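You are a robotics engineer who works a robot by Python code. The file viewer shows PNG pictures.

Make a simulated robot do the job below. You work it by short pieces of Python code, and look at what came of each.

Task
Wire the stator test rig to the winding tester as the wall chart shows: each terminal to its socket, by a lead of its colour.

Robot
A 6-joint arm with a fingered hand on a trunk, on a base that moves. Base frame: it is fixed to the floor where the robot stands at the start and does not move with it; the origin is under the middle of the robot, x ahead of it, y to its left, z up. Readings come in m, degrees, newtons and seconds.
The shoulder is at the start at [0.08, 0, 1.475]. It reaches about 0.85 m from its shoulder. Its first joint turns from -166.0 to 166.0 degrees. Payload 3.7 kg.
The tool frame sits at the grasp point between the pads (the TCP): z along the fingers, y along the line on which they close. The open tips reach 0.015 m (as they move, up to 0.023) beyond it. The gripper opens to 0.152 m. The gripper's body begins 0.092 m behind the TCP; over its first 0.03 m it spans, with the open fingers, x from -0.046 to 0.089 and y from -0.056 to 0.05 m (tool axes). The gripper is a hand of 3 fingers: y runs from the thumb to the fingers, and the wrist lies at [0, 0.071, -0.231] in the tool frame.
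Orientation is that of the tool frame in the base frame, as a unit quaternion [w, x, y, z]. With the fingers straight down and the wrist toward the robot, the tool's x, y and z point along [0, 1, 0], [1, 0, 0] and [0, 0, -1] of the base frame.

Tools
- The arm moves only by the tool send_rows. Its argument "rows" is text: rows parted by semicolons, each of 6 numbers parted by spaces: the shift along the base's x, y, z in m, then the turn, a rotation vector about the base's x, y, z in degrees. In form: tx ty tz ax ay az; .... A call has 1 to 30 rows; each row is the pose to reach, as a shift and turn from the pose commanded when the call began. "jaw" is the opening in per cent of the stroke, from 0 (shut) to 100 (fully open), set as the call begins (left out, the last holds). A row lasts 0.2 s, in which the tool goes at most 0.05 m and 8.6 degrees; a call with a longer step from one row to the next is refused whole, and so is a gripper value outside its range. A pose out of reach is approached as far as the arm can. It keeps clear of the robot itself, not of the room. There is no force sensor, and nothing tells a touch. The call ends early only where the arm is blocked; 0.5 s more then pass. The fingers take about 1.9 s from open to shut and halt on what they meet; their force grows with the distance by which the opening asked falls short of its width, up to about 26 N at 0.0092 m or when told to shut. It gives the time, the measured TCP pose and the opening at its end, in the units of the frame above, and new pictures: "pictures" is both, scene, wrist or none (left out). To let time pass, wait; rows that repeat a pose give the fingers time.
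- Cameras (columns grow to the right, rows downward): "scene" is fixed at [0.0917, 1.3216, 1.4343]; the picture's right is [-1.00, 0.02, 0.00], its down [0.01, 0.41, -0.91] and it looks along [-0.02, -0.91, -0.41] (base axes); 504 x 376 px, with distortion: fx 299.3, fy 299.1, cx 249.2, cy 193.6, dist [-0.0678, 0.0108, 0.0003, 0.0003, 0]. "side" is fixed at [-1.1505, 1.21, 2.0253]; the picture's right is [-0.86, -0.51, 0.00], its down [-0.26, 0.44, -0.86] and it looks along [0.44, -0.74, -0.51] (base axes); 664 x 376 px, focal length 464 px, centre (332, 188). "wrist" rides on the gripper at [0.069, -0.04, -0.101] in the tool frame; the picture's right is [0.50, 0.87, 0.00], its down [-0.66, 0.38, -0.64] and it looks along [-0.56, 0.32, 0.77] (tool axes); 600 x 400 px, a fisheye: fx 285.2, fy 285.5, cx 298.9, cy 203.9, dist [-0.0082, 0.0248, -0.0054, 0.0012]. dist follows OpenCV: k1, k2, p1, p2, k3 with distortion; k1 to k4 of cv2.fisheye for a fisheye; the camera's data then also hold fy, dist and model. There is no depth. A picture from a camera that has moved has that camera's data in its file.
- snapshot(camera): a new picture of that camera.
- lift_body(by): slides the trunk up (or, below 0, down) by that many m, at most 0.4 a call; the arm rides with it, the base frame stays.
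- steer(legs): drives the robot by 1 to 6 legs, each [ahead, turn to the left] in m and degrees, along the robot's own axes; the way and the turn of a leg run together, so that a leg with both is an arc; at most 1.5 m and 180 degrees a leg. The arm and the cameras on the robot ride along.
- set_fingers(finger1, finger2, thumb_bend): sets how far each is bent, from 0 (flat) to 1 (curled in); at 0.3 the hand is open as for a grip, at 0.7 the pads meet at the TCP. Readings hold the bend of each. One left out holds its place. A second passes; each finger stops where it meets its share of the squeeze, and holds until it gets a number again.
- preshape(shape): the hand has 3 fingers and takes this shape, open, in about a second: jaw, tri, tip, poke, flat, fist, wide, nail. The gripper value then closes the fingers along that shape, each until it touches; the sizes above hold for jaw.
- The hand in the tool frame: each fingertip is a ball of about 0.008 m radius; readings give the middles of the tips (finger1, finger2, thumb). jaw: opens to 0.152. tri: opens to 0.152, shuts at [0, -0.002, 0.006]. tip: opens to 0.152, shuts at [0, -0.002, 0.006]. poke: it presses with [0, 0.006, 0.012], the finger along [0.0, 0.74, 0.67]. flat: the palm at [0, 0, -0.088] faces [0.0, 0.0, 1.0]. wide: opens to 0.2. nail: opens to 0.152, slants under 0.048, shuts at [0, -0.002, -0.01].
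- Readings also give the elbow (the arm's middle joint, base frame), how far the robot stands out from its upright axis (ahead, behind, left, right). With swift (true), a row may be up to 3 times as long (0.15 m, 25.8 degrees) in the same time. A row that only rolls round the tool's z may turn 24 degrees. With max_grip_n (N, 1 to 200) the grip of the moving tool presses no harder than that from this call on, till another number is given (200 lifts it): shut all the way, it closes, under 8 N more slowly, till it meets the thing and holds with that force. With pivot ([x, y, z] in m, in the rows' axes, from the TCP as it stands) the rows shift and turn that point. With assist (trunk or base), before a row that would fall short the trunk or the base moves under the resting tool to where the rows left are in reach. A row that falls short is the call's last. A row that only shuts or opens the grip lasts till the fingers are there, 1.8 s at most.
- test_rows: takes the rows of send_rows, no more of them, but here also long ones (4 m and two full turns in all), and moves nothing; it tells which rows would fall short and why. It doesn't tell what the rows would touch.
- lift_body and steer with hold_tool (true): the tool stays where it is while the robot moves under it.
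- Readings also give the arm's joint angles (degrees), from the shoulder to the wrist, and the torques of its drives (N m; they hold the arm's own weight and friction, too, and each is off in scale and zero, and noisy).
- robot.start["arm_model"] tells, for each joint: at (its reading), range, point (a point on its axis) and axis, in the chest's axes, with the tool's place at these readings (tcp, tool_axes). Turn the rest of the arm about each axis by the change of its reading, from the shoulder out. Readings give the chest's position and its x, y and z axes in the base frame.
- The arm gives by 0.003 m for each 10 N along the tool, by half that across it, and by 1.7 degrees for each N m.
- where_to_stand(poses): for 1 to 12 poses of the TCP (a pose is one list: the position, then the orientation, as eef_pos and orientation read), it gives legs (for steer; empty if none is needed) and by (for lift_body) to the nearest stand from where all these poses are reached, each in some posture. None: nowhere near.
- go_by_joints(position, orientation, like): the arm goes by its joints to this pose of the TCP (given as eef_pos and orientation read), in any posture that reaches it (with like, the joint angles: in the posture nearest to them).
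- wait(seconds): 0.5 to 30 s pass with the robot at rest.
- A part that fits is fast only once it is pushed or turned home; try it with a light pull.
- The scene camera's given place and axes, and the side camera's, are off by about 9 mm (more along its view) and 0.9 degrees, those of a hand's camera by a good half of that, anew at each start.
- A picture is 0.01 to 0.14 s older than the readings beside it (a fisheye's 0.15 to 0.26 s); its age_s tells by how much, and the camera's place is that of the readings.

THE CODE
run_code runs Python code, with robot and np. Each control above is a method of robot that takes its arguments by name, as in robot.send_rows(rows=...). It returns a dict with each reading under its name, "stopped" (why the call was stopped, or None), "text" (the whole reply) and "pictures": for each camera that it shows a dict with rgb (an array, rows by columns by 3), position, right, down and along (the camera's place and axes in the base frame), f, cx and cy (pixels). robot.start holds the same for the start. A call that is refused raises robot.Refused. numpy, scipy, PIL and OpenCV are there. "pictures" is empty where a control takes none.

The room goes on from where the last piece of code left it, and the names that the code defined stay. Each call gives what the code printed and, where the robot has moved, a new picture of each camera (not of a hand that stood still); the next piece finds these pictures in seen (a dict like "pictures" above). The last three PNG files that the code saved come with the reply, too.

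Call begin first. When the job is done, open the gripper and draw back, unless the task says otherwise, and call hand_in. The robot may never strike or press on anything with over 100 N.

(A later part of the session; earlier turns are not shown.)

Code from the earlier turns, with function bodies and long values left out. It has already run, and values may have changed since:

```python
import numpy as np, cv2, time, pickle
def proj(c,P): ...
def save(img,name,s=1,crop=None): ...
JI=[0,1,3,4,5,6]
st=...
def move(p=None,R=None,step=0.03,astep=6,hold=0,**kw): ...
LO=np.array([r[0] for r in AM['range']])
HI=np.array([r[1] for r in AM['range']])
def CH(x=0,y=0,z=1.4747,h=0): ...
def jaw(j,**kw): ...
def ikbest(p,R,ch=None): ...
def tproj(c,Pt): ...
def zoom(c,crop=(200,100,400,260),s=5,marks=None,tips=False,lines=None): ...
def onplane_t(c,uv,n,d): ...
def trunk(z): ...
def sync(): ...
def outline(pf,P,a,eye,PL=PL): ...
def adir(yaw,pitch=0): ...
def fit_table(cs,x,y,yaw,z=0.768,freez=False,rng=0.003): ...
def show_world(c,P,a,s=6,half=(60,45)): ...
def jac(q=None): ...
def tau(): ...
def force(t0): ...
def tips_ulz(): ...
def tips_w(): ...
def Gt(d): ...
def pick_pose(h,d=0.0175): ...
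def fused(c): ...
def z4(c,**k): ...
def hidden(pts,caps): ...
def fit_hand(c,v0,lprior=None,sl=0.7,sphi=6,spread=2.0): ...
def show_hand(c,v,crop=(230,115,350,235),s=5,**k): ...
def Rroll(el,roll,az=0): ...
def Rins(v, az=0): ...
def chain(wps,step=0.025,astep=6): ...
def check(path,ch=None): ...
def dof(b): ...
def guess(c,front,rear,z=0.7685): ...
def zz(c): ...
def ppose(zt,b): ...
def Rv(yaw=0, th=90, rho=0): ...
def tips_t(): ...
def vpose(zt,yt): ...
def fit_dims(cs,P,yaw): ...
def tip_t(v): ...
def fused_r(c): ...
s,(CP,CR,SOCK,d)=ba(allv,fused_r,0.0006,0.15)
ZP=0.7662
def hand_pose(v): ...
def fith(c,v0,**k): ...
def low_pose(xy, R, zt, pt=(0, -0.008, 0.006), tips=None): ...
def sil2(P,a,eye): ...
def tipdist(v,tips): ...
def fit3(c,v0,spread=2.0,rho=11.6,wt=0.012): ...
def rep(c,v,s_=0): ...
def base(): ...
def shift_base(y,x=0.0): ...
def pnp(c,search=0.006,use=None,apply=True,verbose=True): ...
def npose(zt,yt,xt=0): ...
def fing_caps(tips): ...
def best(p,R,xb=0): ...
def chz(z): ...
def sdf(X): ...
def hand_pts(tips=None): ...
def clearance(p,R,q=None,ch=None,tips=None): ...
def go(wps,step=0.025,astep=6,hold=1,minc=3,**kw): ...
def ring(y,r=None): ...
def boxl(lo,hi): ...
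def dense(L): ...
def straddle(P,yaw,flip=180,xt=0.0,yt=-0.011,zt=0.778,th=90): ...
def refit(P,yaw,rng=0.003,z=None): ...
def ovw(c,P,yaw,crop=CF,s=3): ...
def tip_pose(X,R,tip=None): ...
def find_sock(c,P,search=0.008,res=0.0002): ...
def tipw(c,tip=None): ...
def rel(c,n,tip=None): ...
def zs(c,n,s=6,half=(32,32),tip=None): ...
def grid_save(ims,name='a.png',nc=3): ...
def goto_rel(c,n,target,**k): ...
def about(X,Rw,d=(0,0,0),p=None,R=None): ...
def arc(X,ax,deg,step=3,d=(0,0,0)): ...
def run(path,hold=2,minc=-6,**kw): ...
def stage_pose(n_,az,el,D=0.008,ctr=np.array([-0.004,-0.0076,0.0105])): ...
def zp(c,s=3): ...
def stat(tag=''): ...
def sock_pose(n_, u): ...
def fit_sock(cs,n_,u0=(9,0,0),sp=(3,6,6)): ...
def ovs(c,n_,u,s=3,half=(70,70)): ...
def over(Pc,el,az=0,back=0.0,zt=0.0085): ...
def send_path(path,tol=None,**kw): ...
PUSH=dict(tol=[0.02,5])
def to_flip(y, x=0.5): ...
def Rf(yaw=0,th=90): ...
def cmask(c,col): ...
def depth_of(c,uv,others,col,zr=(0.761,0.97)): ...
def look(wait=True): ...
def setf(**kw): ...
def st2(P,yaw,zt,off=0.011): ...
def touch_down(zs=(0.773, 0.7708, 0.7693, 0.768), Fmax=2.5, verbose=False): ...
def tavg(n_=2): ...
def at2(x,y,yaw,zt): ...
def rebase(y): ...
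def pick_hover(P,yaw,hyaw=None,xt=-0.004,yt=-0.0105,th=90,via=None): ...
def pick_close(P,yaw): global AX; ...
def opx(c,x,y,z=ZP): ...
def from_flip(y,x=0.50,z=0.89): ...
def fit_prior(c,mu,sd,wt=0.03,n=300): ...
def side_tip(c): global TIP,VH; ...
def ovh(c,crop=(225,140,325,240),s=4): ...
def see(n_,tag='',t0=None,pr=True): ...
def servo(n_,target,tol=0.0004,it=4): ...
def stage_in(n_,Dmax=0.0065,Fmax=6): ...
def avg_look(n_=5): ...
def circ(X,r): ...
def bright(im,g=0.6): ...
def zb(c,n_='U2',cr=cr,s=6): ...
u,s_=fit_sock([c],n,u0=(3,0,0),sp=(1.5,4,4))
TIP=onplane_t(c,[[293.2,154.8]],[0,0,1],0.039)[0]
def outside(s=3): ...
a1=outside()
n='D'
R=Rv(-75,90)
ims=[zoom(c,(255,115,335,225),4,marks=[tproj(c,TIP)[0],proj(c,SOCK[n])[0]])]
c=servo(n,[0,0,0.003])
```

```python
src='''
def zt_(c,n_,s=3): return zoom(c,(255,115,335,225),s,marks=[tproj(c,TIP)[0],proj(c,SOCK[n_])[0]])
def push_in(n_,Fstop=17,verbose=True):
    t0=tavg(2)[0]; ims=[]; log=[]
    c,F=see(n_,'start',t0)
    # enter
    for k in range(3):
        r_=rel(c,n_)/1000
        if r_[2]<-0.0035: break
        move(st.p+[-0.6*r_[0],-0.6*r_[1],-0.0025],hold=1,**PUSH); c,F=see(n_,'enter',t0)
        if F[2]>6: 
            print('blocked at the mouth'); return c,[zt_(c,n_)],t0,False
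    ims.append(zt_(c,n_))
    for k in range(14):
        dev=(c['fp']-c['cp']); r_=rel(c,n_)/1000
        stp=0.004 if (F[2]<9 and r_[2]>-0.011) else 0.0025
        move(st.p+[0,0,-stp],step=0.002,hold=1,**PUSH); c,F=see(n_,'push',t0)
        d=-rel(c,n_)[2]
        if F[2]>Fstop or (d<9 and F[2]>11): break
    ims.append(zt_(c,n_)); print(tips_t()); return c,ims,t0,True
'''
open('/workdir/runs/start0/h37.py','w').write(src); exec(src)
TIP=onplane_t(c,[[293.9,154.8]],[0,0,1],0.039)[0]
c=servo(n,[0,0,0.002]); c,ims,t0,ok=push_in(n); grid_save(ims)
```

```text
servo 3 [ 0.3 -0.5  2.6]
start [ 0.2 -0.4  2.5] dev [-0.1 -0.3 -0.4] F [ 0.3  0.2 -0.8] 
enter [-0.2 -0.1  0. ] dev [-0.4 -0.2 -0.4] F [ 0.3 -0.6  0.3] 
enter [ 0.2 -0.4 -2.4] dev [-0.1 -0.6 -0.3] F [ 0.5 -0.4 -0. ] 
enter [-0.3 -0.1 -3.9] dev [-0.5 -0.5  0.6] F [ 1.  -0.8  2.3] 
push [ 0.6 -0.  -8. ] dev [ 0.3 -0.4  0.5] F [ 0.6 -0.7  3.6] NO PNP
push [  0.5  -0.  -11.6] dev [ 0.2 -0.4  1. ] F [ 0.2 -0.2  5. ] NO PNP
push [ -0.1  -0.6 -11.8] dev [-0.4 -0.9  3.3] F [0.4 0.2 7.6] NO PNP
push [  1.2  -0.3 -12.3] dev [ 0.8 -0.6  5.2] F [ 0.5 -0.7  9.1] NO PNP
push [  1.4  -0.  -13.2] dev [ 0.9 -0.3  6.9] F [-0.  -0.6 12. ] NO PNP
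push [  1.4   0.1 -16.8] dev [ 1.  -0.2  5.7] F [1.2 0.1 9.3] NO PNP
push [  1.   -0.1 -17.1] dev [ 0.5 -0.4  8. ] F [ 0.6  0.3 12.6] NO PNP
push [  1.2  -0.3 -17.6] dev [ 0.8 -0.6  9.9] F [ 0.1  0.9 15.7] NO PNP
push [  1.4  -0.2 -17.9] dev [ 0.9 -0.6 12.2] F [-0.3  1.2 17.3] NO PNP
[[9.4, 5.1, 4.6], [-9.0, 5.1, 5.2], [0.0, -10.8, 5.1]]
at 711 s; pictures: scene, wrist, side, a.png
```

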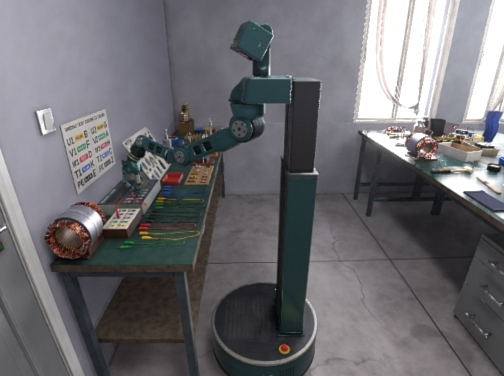

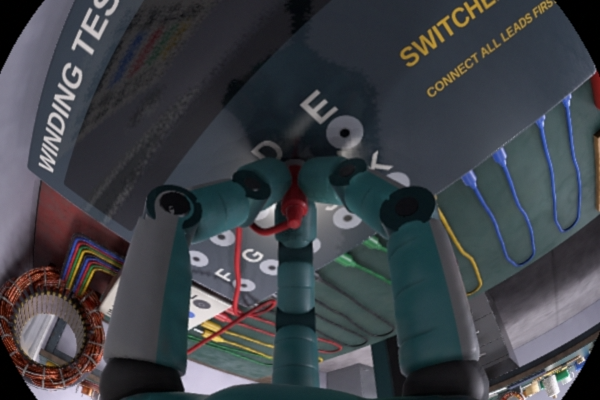

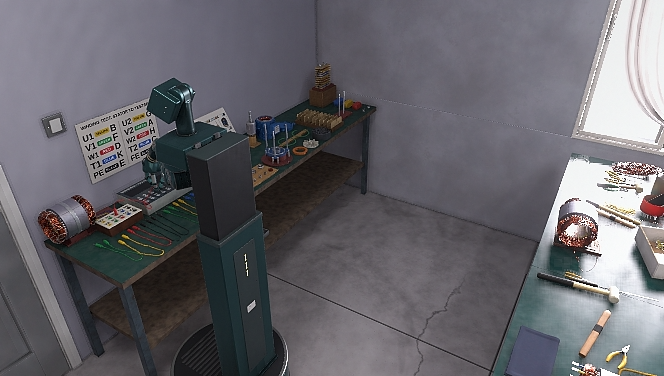

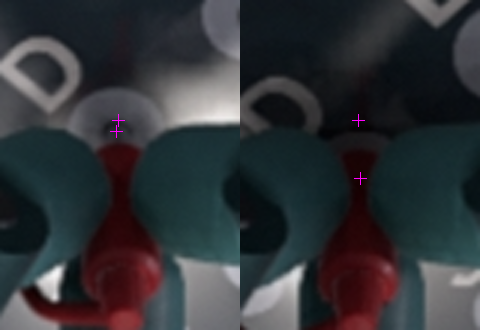

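```python
src='''
def pull_release(n_,c,t0,up=0.05,op=17):
    dev=(c['fp']-c['cp'])[2]; z_home=c['fp'][2]
    move(st.p+[0,0,dev+0.0025],step=0.004,hold=2,**PUSH); c,F=see(n_,'pull',t0)
    ok=F[2]<-2.5 and c['fp'][2]-z_home<0.0025
    move(st.p+[0,0,-0.0085],step=0.003,hold=1,**PUSH); c,F=see(n_,'reseat',t0)
    move(st.p+[0,0,max(0,(c['fp']-c['cp'])[2]-0.0005)],step=0.003,hold=1,**PUSH)
    jaw(op); jaw(op); print(tips_t()); c=look(); ims=[zp(c)]
    move(st.p+[0,0,0.03],step=0.01,hold=1); c=look(); ims.append(zp(c))
    print('PULL OK' if ok else 'PULL DOUBTFUL'); return c,ims
'''
open('/workdir/runs/start0/h38.py','w').write(src); exec(src)
c,ims=pull_release(n,c,t0)
go([([0.60,-0.03,0.93],Rv(-50,60)),([0.55,0.05,0.95],Rv(-20,55))],step=0.02,astep=5); c=look(); pnp(c); u,s_=fit_sock([c],n,u0=(17,0,0),sp=(2,2,2)); print(u,s_); ims.append(ovs(c,n,u)); grid_save(ims); save(outside(),'b.png')
```

```text
pull [  0.4   0.  -15.8] dev [ 0.4 -0.5 -0.4] F [ 3.4 -0.8 -0.6] NO PNP
reseat [  0.6  -0.3 -17.2] dev [ 0.4 -0.8  6.7] F [ 1.   0.1 10.4] NO PNP
[[17.5, 10.7, 5.6], [-18.2, 9.5, 5.7], [0.7, -20.9, 5.7]]
PULL DOUBTFUL
Traceback (most recent call last):
  File "code116", line 14, in <module>
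    go([([0.60,-0.03,0.93],Rv(-50,60)),([0.55,0.05,0.95],Rv(-20,55))],step=0.02,astep=5); c=look(); pnp(c); u,s_=fit_sock([c],n,u0=(17,0,0),sp=(2,2,2)); print(u,s_); ims.append(ovs(c,n,u)); grid_save(ims); save(outside(),'b.png')
    ~~^^^^^^^^^^^^^^^^^^^^^^^^^^^^^^^^^^^^^^^^^^^^^^^^^^^^^^^^^^^^^^^^^^^^^^^^^^^^^^^^^^
RuntimeError: path margin 2 jump 8
at 719 s; pictures: scene, wrist, side
```

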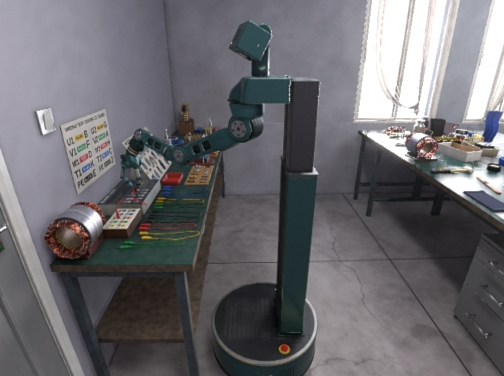

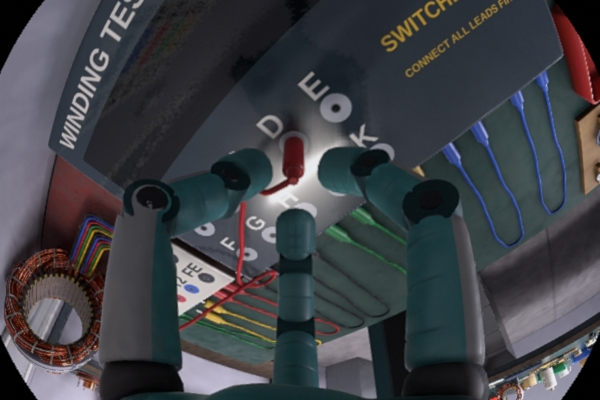

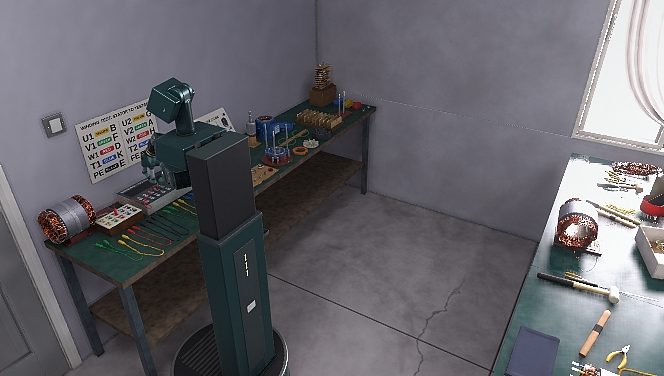

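```python
move(st.p+[0,0,0.04],step=0.02); trunk(1.3)
go([([0.60,-0.03,0.93],Rv(-50,60)),([0.55,0.02,0.92],Rv(-20,35))],step=0.02,astep=5); jaw(60); c=look(); pnp(c); u,s_=fit_sock([c],n,u0=(17,0,0),sp=(2,2,2)); print(u,s_); grid_save([ovs(c,n,u,s=5,half=(45,45)),ovs(c,'W1',(17.7,0,0),s=5,half=(45,45))]); save(outside(),'b.png')
```

```text
pnp n=12 med 0.05 px max 0.1; true-cmd [-0.  -0.2  1.1] [ 0.02  0.   -0.12]
[16.3544  0.5047 -1.8131] 3.240928898369827
at 727 s; pictures: scene, wrist, side, a.png, b.png
```

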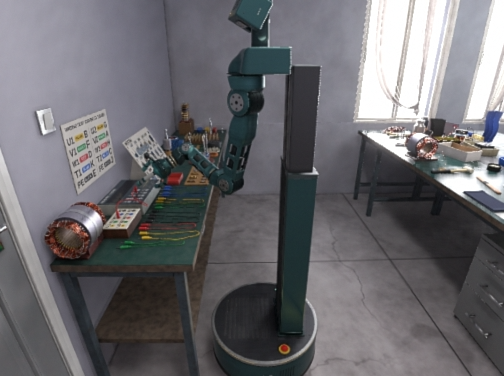

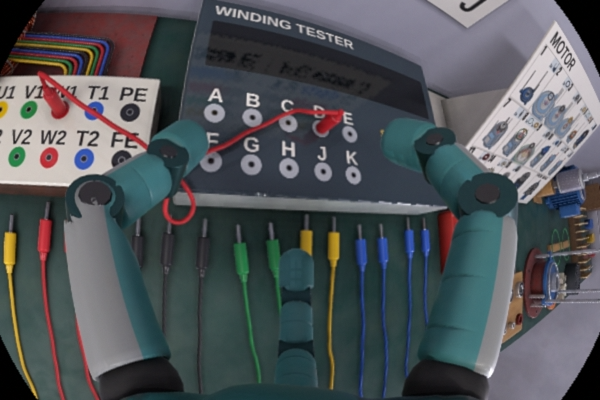

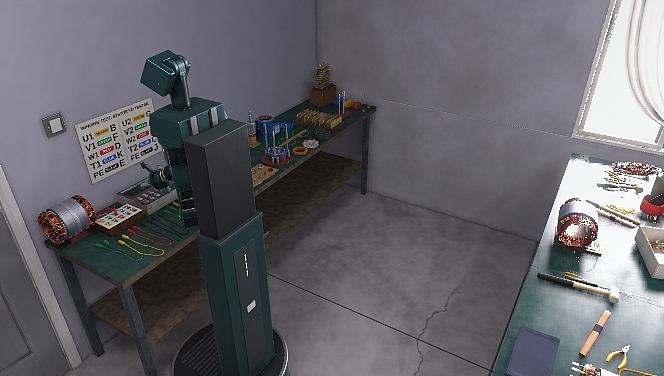

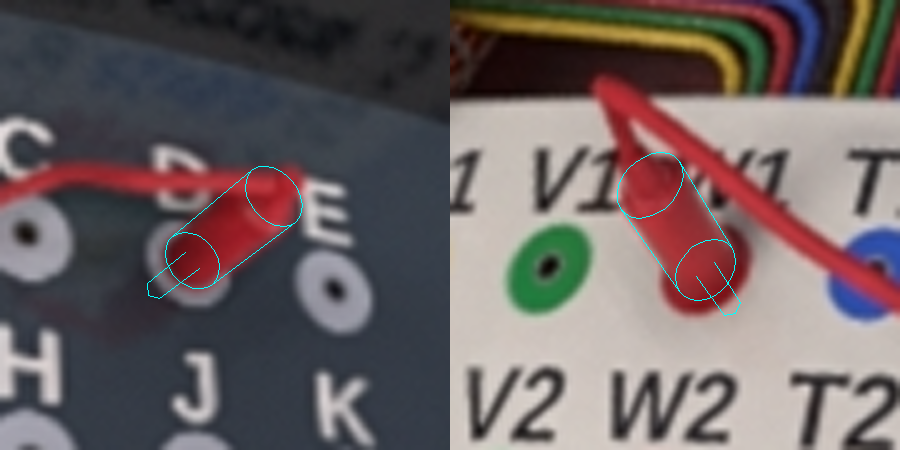

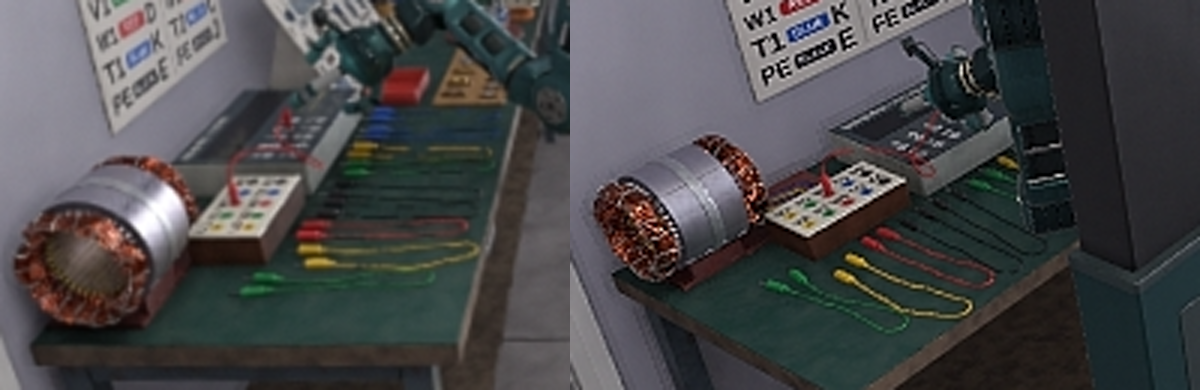

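```python
jaw(100)
V=[]
for p,R in (([0.53,0.09,0.92],Rv(0,45)),([0.54,0.14,0.93],Rv(-25,65)),([0.52,0.05,0.90],Rv(10,25))):
    go([(p,R)],step=0.03,astep=7); c=look(); pnp(c); V.append(c)
save(np.vstack([np.hstack([V[0]['rgb'],V[1]['rgb']]),np.hstack([V[2]['rgb'],V[2]['rgb']*0])]),'a.png')
```

```text
pnp n=16 med 0.06 px max 0.2; true-cmd [-0.  -0.1  1.4] [ 0.22 -0.15 -0.16]
pnp n=12 med 0.04 px max 0.1; true-cmd [ 0.9 -0.2  1.2] [ 0.06 -0.19 -0.13]
pnp n=16 med 0.05 px max 0.2; true-cmd [0.8 0.1 0.4] [ 0.21 -0.23 -0.28]
at 735 s; pictures: scene, wrist, side, a.png
```

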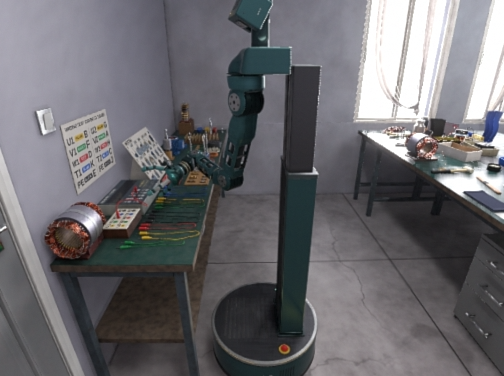

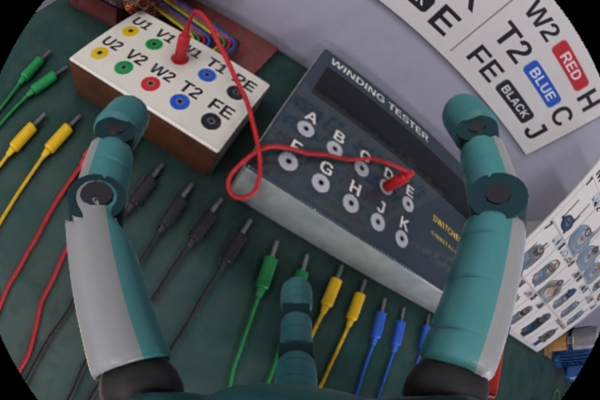

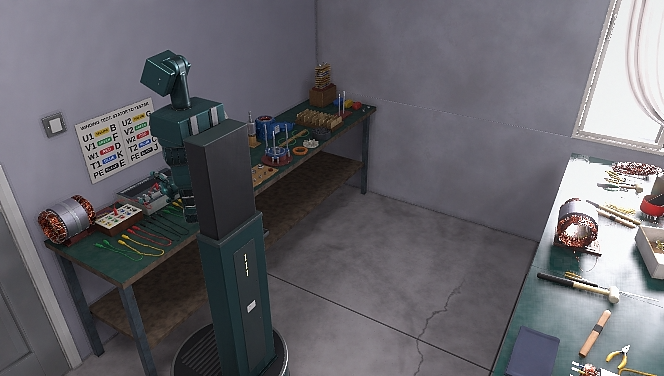

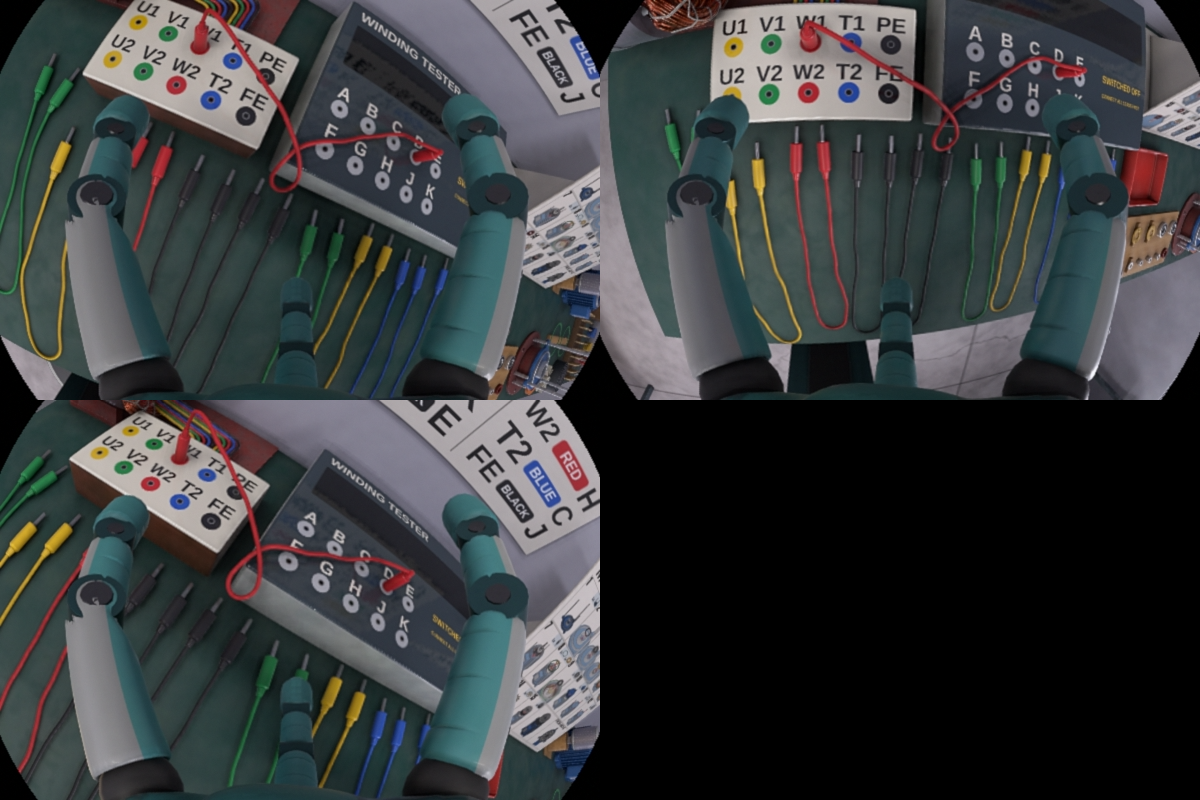

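```python
for uv in ((199,11),(215,38),(232,68),(247,103),(256,140),(260,178),(249,197),(229,186),(240,162),(280,148),(330,157),(375,161),(400,170)):
    print(uv,depth_of(V[2],uv,[V[0],V[1]],'red')[:2])
```

```text
(199, 11) [([0.6343, 0.1772, 0.8777], 0.38)]
(215, 38) [([0.6177, 0.1489, 0.8751], 0.33)]
(232, 68) [([0.6046, 0.1233, 0.8699], 0.3)]
(247, 103) [([0.5965, 0.1004, 0.8558], 0.31)]
(256, 140) [([0.5822, 0.0798, 0.8429], 0.31), ([0.5798, 0.0797, 0.8461], 0.31)]
(260, 178) [([0.5869, 0.0587, 0.7936], 0.28), ([0.5843, 0.0591, 0.7979], 0.27)]
(249, 197) [([0.5578, 0.0602, 0.8075], 0.28)]
(229, 186) [([0.558, 0.0785, 0.8051], 0.29), ([0.5525, 0.0785, 0.8158], 0.25)]
(240, 162) [([0.57, 0.081, 0.8252], 0.3)]
(280, 148) [([0.5974, 0.0603, 0.8316], 0.25)]
(330, 157) [([0.6282, 0.0155, 0.8231], 0.27)]
(375, 161) [([0.6501, -0.026, 0.8329], 0.27)]
(400, 170) [([0.6391, -0.0429, 0.8534], 0.42)]
at 735 s; pictures: none, as the robot has not moved
```

```python
jaw(30)
Pcb=np.array([0.592,0.092,0.851]); R=Rv(-60,88)
pg=Pcb+[0.003,-0.002,-0.016]-R@[0,0,0.006]
print(pg,clearance(pg,R),ikbest(pg,R)[1])
go([([0.56,0.09,0.93],Rv(-30,60)),(pg+[0,0,0.05],R)],step=0.03,astep=7); go([(pg,R)],step=0.01)
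c=look(); ims=[zoom(c,(180,90,420,290),2)]; print(tips_t())
jaw(0,max_grip_n=5); c=look(); ims.append(zoom(c,(180,90,420,290),2)); print(tips_t())
go([(pg+[0.008,0,0.035],R),([0.635,0.088,0.895],Rv(-60,80))],step=0.01,astep=4); c=look(); ims.append(zoom(c,(180,90,420,290),2)); grid_save(ims); save(outside(),'b.png')
```

```text
[0.5949 0.0902 0.841 ] (28.4, 'dj0', 'tester') 35.4752569178756
[[26.6, 15.2, 5.5], [-26.9, 15.8, 5.9], [0.1, -31.1, 6.8]]
[[8.7, 4.2, 9.8], [-7.9, 3.9, 8.5], [-0.6, -4.9, 7.9]]
at 749 s; pictures: scene, wrist, side, a.png, b.png
```

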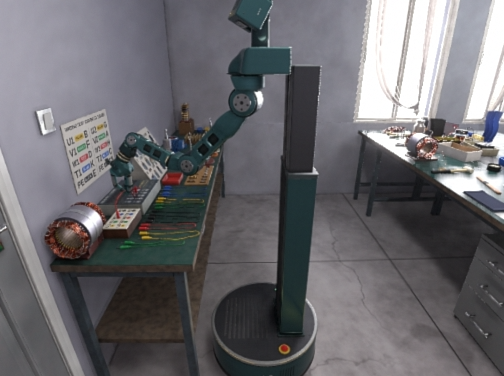

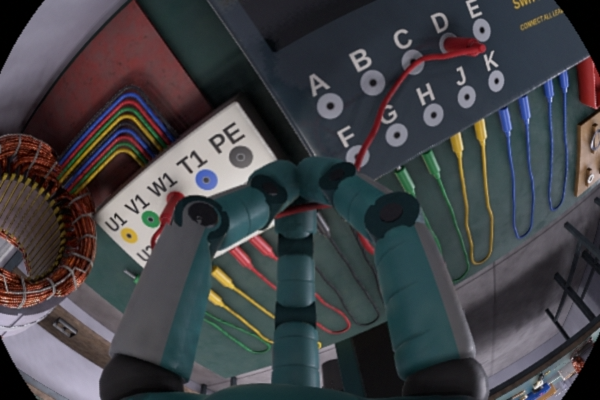

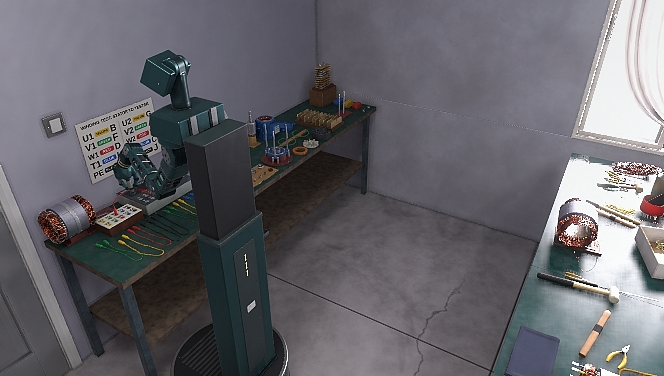

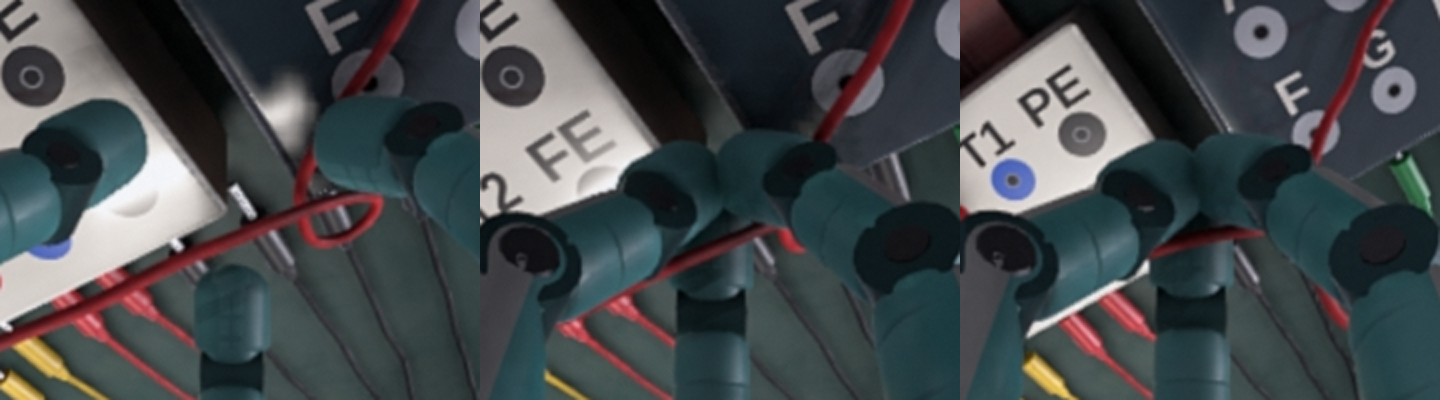

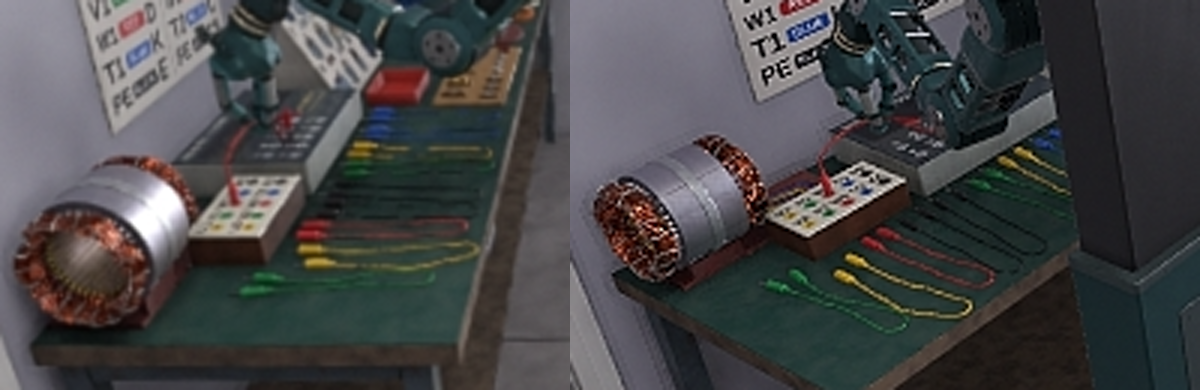

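```python
go([([0.68,0.08,0.905],Rv(-60,70)),([0.735,0.075,0.875],Rv(-55,62)),([0.745,0.075,0.845],Rv(-55,62))],step=0.01,astep=4); c=look(); a1=outside(); ims=[c['rgb']]
jaw(28); c=look(); ims.append(c['rgb']); save(np.hstack(ims),'a.png'); save(np.vstack([a1,outside()]),'b.png')
```

```text
at 756 s; pictures: scene, wrist, side, a.png, b.png
```

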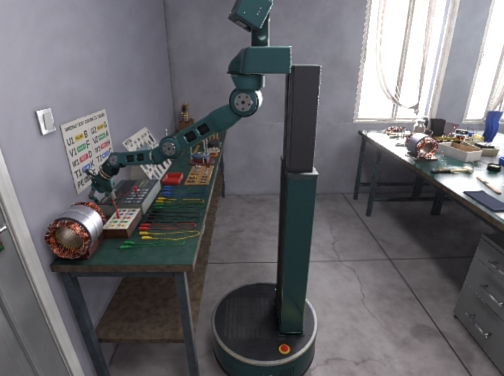

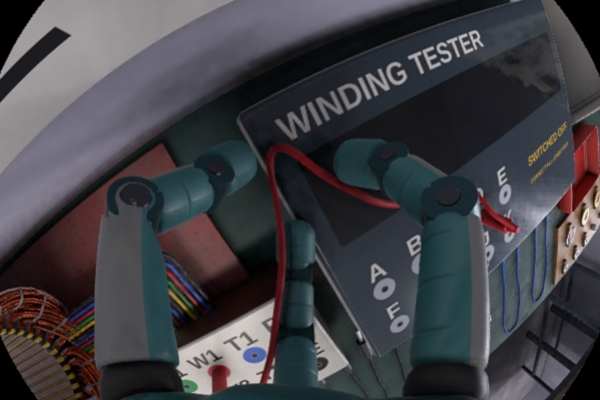

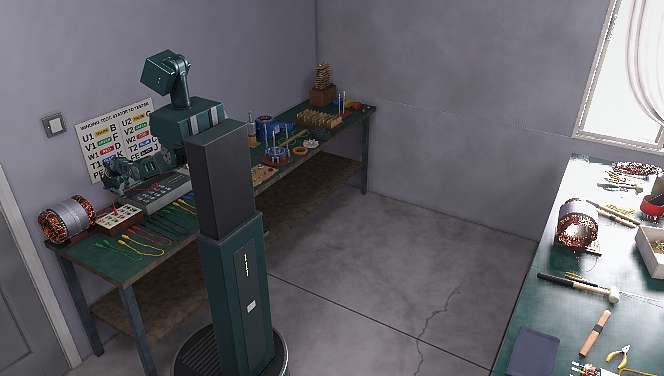

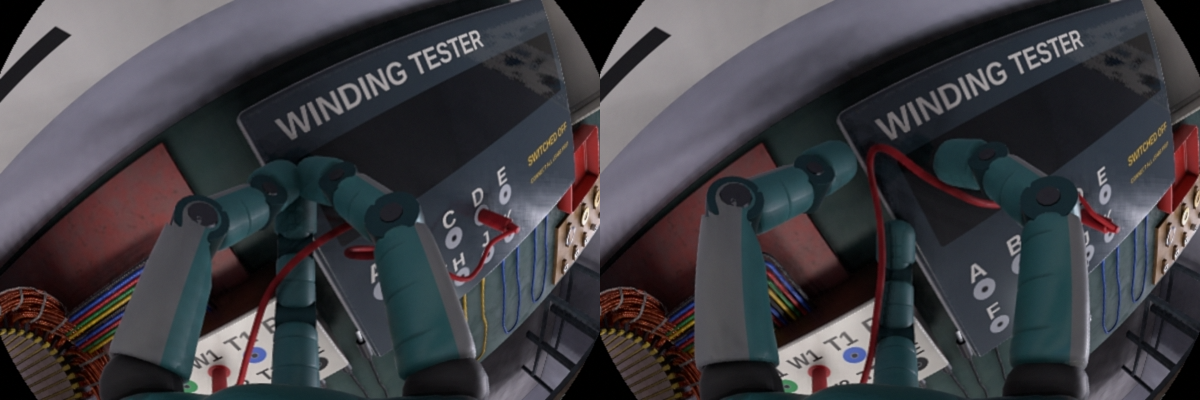

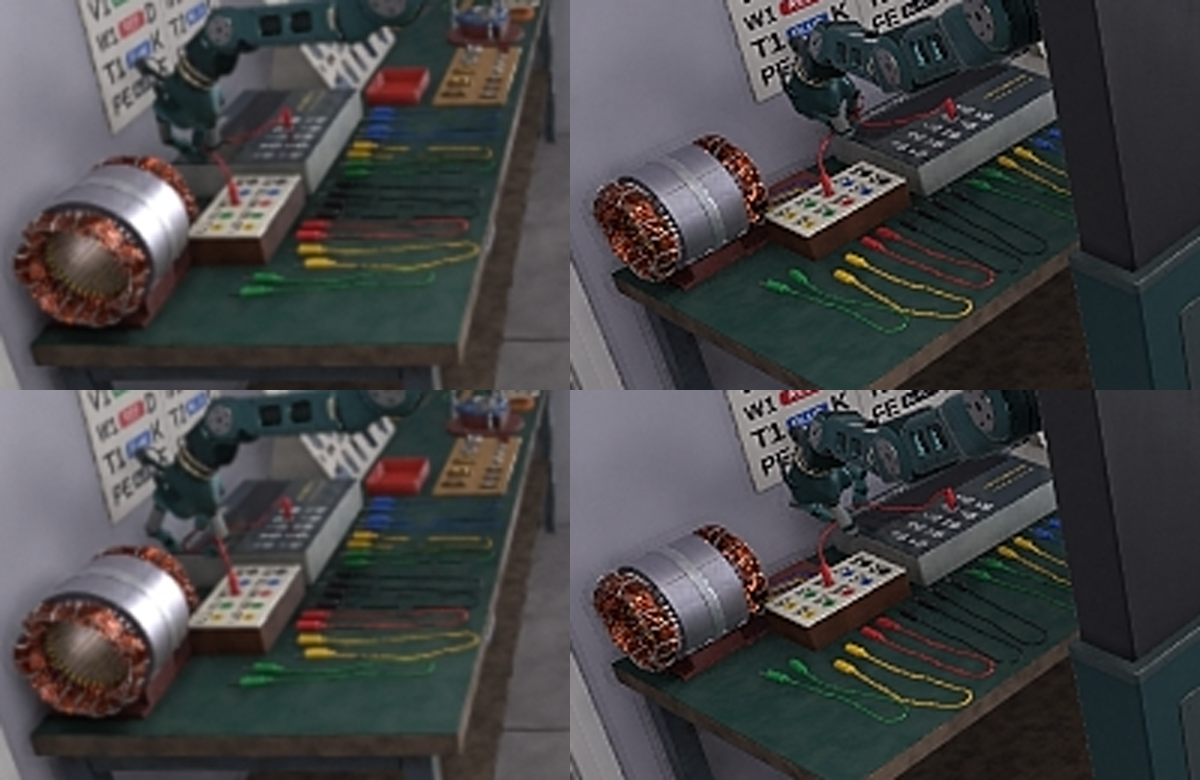

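```python
jaw(45); move(st.p-st.R[:,2]*0.035+[-0.015,0,0],step=0.01,hold=1); c=look(); ims=[c['rgb']]
move(st.p-st.R[:,2]*0.04,step=0.015,hold=1); c=look(); ims.append(c['rgb']); save(np.hstack(ims),'a.png')
```

```text
at 761 s; pictures: scene, wrist, side, a.png
```

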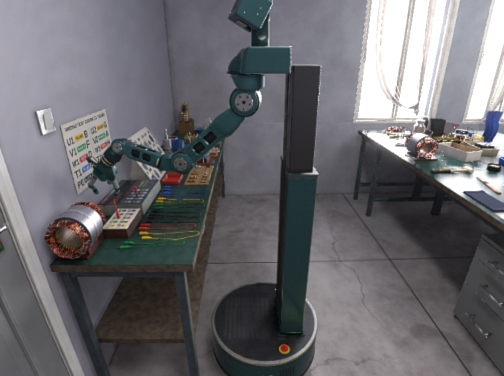

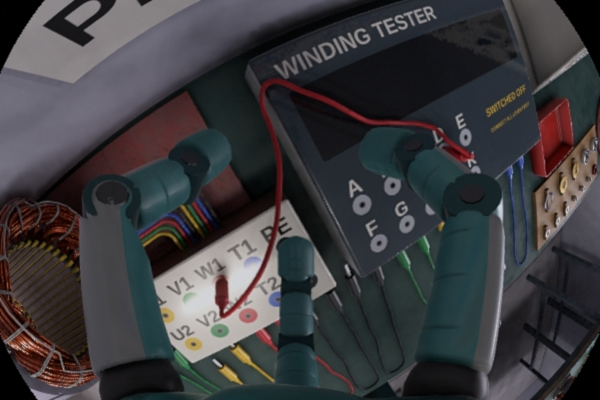

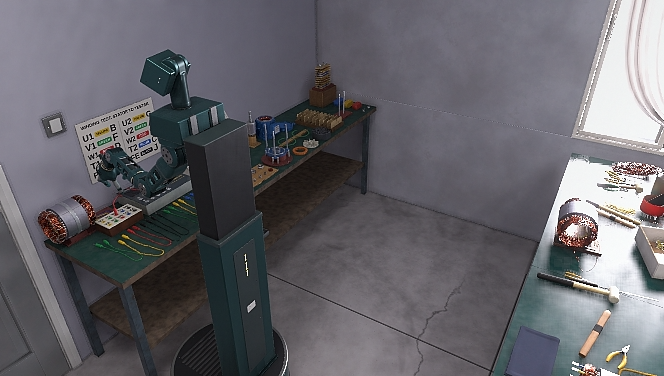

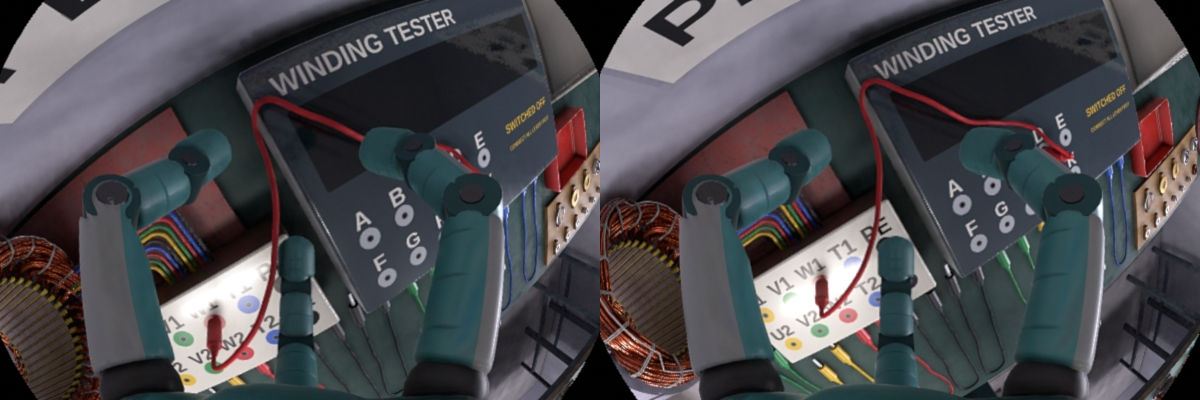

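```python
go([([0.60,0.10,0.95],Rv(-40,60)),([0.52,0.15,0.93],Rv(0,45))],step=0.03,astep=7)
stips=np.array([[6.2,4.3,7.7],[-5.3,3.4,7.0],[0.5,-19.4,4.6]])/1000; T0=np.array([-0.036,-0.008,0.009])
for az in (0,-15,-25,-35):
    print(az,[clearance(tip_pose(SOCK['W2']-[0,0,0.005],Rv(az,el),T0),Rv(az,el),tips=stips) for el in (0,4)])
for by in (0.10,0.14):
    ch=CH(y=by,z=1.29)
    for nn in ('U2','W2','FE','G','J','K'):
        o=[]
        for az in (0,-20):
            R=Rv(az,2); p=tip_pose(SOCK[nn]-[0,0,0.005],R,T0); q,m=ikbest(p,R,ch); o.append((round(m),clearance(p,R,q,ch,tips=stips)))
        print(by,nn,o)
    print([(nn,[round(ikbest(tip_pose(SOCK[nn]+[0,0,-0.03],Rv(az,90),np.array([0,0,0.039])),Rv(az,90),ch)[1]) for az in (-30,-60,-90)]) for nn in ('U1','V1','PE','A','C','E','K')])
```

```text
0 [(1.7, 'mid1', 'box'), (3.0, 'mid1', 'box')]
-15 [(4.9, 'mid1', 'box'), (5.7, 'mid1', 'box')]
-25 [(6.1, 'mid1', 'box'), (6.8, 'mid1', 'box')]
-35 [(6.4, 'mid1', 'box'), (7.1, 'mid1', 'box')]
0.1 U2 [(47, (2.2, 'mid1', 'box')), (24, (5.8, 'mid1', 'box'))]
0.1 W2 [(58, (2.3, 'mid1', 'box')), (-16, (5.9, 'mid1', 'box'))]
0.1 FE [(63, (2.5, 'mid1', 'box')), (32, (6.1, 'mid1', 'box'))]
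0.1 G [(44, (2.0, 'mid1', 'tester')), (61, (5.5, 'mid1', 'tester'))]
0.1 J [(35, (2.1, 'mid1', 'tester')), (65, (5.7, 'mid1', 'tester'))]
0.1 K [(32, (2.2, 'mid1', 'tester')), (60, (5.8, 'mid1', 'tester'))]
[('U1', [41, 11, 13]), ('V1', [44, 15, 8]), ('PE', [39, 27, -5]), ('A', [35, 35, -1]), ('C', [23, 43, 7]), ('E', [-99, 34, 17]), ('K', [27, 38, 16])]
0.14 U2 [(55, (2.2, 'mid1', 'box')), (5, (5.8, 'mid1', 'box'))]
0.14 W2 [(62, (2.3, 'mid1', 'box')), (16, (5.9, 'mid1', 'box'))]
0.14 FE [(55, (2.5, 'mid1', 'box')), (46, (6.1, 'mid1', 'box'))]
0.14 G [(39, (2.0, 'mid1', 'tester')), (63, (5.5, 'mid1', 'tester'))]
0.14 J [(31, (2.1, 'mid1', 'tester')), (59, (5.7, 'mid1', 'tester'))]
0.14 K [(28, (2.2, 'mid1', 'tester')), (55, (5.8, 'mid1', 'tester'))]
[('U1', [44, 16, 8]), ('V1', [43, 19, 3]), ('PE', [38, 31, -6]), ('A', [33, 40, 4]), ('C', [-99, 42, 13]), ('E', [-99, -99, 23]), ('K', [-99, 40, 21])]
at 763 s; pictures: scene, wrist, side
```

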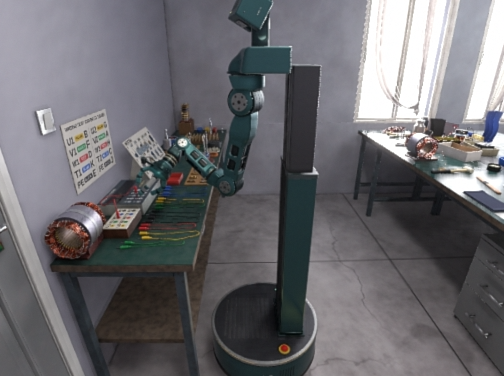

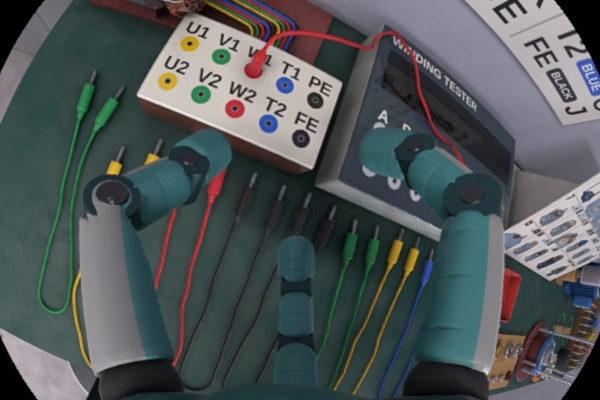

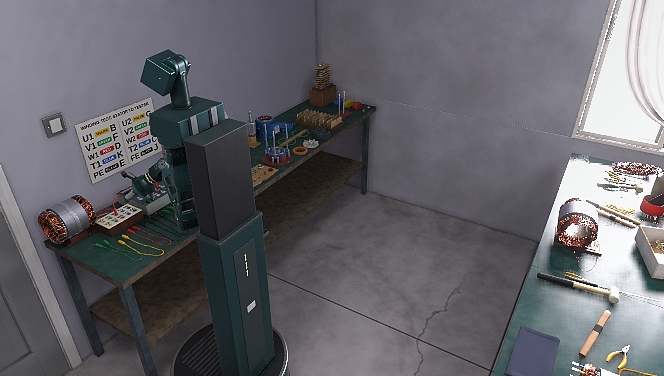

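```python
c=look(); pnp(c)
P,yaw=guess(c,(115,99),(102,122),ZP); print(P,yaw)
P,yaw,s_=fit_table([c],P[0],P[1],yaw,z=ZP); print(P,yaw,s_)
P2,yaw2=guess(c,(90,85),(84,108),ZP); P2,yaw2,s_=fit_table([c],P2[0],P2[1],yaw2,z=ZP); print(P2,yaw2,s_)
ims=[show_world(c,P,adir(yaw),s=3,half=(75,70))]
jaw(20); to_flip(0.28)
c,P,yaw=pick_hover(P,yaw,xt=-0.0045); ims.append(ovw(c,P,yaw)); grid_save(ims)
```

```text
pnp n=9 med 0.04 px max 0.1; true-cmd [1.1 0.1 1.3] [-0.04 -0.12 -0.38]
[0.5572 0.3182 0.7662] -2.471381568548645
[0.5613 0.3188 0.7662] -8.089708404999383 3.2121381314052244
[0.5669 0.3499 0.7662] 10.448950948464395 3.2541494795452524
Traceback (most recent call last):
  File "code124", line 7, in <module>
    c,P,yaw=pick_hover(P,yaw,xt=-0.0045); ims.append(ovw(c,P,yaw)); grid_save(ims)
            ~~~~~~~~~~^^^^^^^^^^^^^^^^^^
RuntimeError: path margin 2 jump 19
at 776 s; pictures: scene, wrist, side
```

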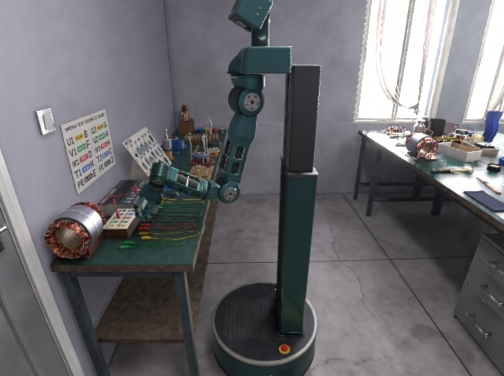

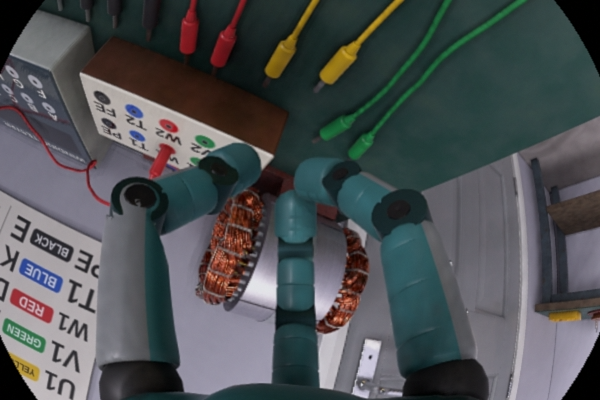

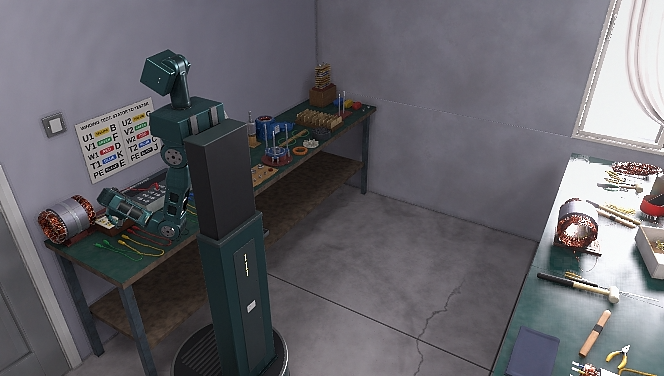

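```python
def pick_margins(P,yaw,by=None,zs_=(1.15,1.2,1.25,1.3,1.35,1.4),th=90):
    for zc in zs_:
        ch=chz(zc) if by is None else CH(y=by,z=zc); o=[]
        for zt in (0.808,0.768):
            p,R=straddle(P,yaw,xt=-0.004,yt=-0.0105,zt=zt,th=th); q,m=ikbest(p,R,ch); o.append((round(m),None if q is None else q[JI].round().tolist(),clearance(p,R,q,ch) if q is not None else None))
        print(zc,o)
print(st.r['chest position'],st.r['joint angles']); print(LO,HI)
pick_margins(P,yaw); pick_margins(P,0)
```

```text
[0.004, 0.2177, 1.295] [-24.3, 9.0, 0.0, 112.6, -50.3, -106.0, -76.5]
[-164.  -66.    0.    2. -164. -115. -172.] [164. 124.   0. 147. 164.  55. 172.]
1.15 [(-16, [-21.0, 47.0, 73.0, -48.0, -131.0, -90.0], (22.2, 'dj2', 'box')), (-11, [-21.0, 45.0, 69.0, -44.0, -126.0, -84.0], (11.1, 'mid2', 'box'))]
1.2 [(-10, [-21.0, 44.0, 68.0, -43.0, -125.0, -83.0], (22.2, 'dj2', 'box')), (-5, [-21.0, 42.0, 62.0, -40.0, -120.0, -77.0], (11.1, 'mid2', 'box'))]
1.25 [(-3, [-21.0, 42.0, 61.0, -40.0, -118.0, -76.0], (22.2, 'dj2', 'box')), (4, [-21.0, 42.0, 52.0, -37.0, -111.0, -70.0], (11.1, 'mid2', 'box'))]
1.3 [(5, [-21.0, 42.0, 50.0, -37.0, -110.0, -68.0], (22.2, 'dj2', 'box')), (15, [-21.0, 45.0, 35.0, -35.0, -100.0, -61.0], (11.1, 'mid2', 'box'))]
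1.35 [(18, [-21.0, 47.0, 29.0, -35.0, -97.0, -59.0], (22.2, 'dj2', 'box')), (-99, None, None)]
1.4 [(-99, None, None), (-99, None, None)]
1.15 [(-12, [-22.0, 45.0, 77.0, -49.0, -127.0, -98.0], (19.7, 'dj2', 'box')), (-8, [-22.0, 43.0, 73.0, -46.0, -123.0, -92.0], (6.0, 'kn2', 'box'))]
1.2 [(-7, [-22.0, 42.0, 72.0, -45.0, -122.0, -91.0], (19.7, 'dj2', 'box')), (-1, [-22.0, 40.0, 67.0, -42.0, -116.0, -85.0], (6.0, 'kn2', 'box'))]
1.25 [(0, [-22.0, 40.0, 65.0, -41.0, -115.0, -84.0], (19.7, 'dj2', 'box')), (6, [-22.0, 39.0, 57.0, -39.0, -109.0, -78.0], (6.0, 'kn2', 'box'))]
1.3 [(8, [-22.0, 39.0, 55.0, -39.0, -107.0, -76.0], (19.7, 'dj2', 'box')), (16, [-22.0, 41.0, 43.0, -37.0, -99.0, -70.0], (6.0, 'kn2', 'box'))]
1.35 [(19, [-22.0, 42.0, 39.0, -37.0, -96.0, -68.0], (19.7, 'dj2', 'box')), (-99, None, None)]
1.4 [(-99, None, None), (-99, None, None)]
at 776 s; pictures: none, as the robot has not moved
```

```python
src='''
def best_trunk(poses,zr=(1.10,1.42),apply=True,keep=4):
    Z=np.arange(zr[0],zr[1],0.01); z0=st.r['chest position'][2]
    def mg(z):
        m=99
        for p,R in poses:
            q,mm=ikbest(p,R,chz(z))
            if q is not None: mm=min(mm,q[3]-12)
            m=min(m,mm)
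        return m
    M=[mg(z) for z in Z]; i=int(np.argmax(np.minimum(M,25)-10*np.abs(Z-z0))); print('trunk %.2f margin %.0f (now %.2f: %.0f)'%(Z[i],M[i],z0,mg(z0)))
    if apply and mg(z0)<min(M[i],25)-keep: trunk(Z[i])
    return M[i]
def pick_trunk(P,yaw,th=90):
    return best_trunk([straddle(P,yaw,xt=-0.004,yt=-0.0105,zt=zt,th=th) for zt in (0.808,0.765)]+[(st.p,st.R)])
'''
open('/workdir/runs/start0/h39.py','w').write(src); exec(src)
pick_trunk(P,yaw)
c,P,yaw=pick_hover(P,yaw,xt=-0.0045); grid_save([ovw(c,P,yaw)])
```

```text
trunk 1.31 margin 8 (now 1.29: 5)
Traceback (most recent call last):
  File "code126", line 19, in <module>
    c,P,yaw=pick_hover(P,yaw,xt=-0.0045); grid_save([ovw(c,P,yaw)])
            ~~~~~~~~~~^^^^^^^^^^^^^^^^^^
RuntimeError: path margin 2 jump 19
at 777 s; pictures: scene, wrist, side
```

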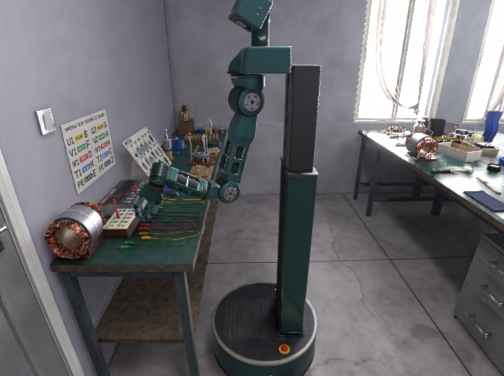

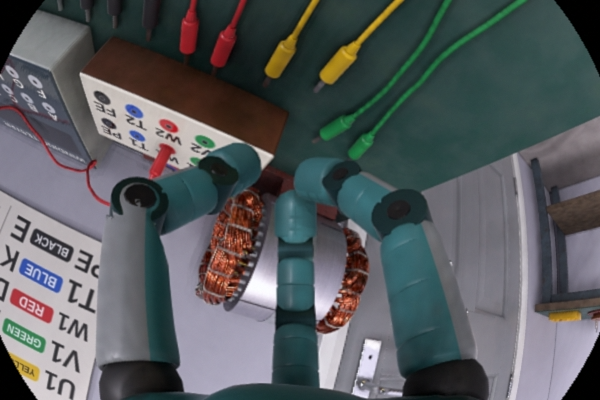

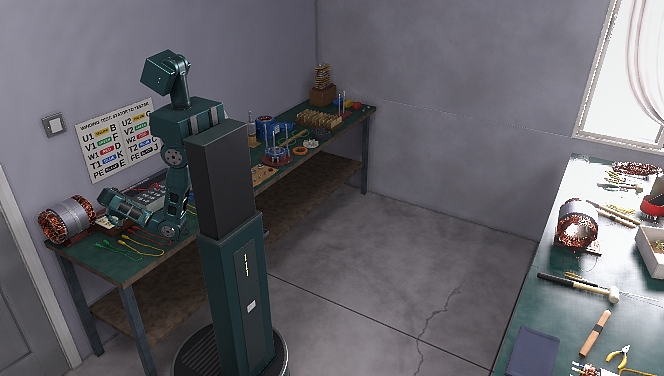

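```python
trunk(1.312)
def via_for(P,yaw): return [(np.array([P[0]-0.015,P[1],0.845]),Rf(yaw,68))]
c,P,yaw=pick_hover(P,yaw,xt=-0.0045,via=via_for(P,yaw)); grid_save([ovw(c,P,yaw)])
```

```text
plug [0.5611 0.3192 0.7662] yaw -8.3 score 3.16 tool [ -1.2 -10.   22.7]
clearance at table (15.1, 'mid2', 'box')
at 783 s; pictures: scene, wrist, side, a.png
```

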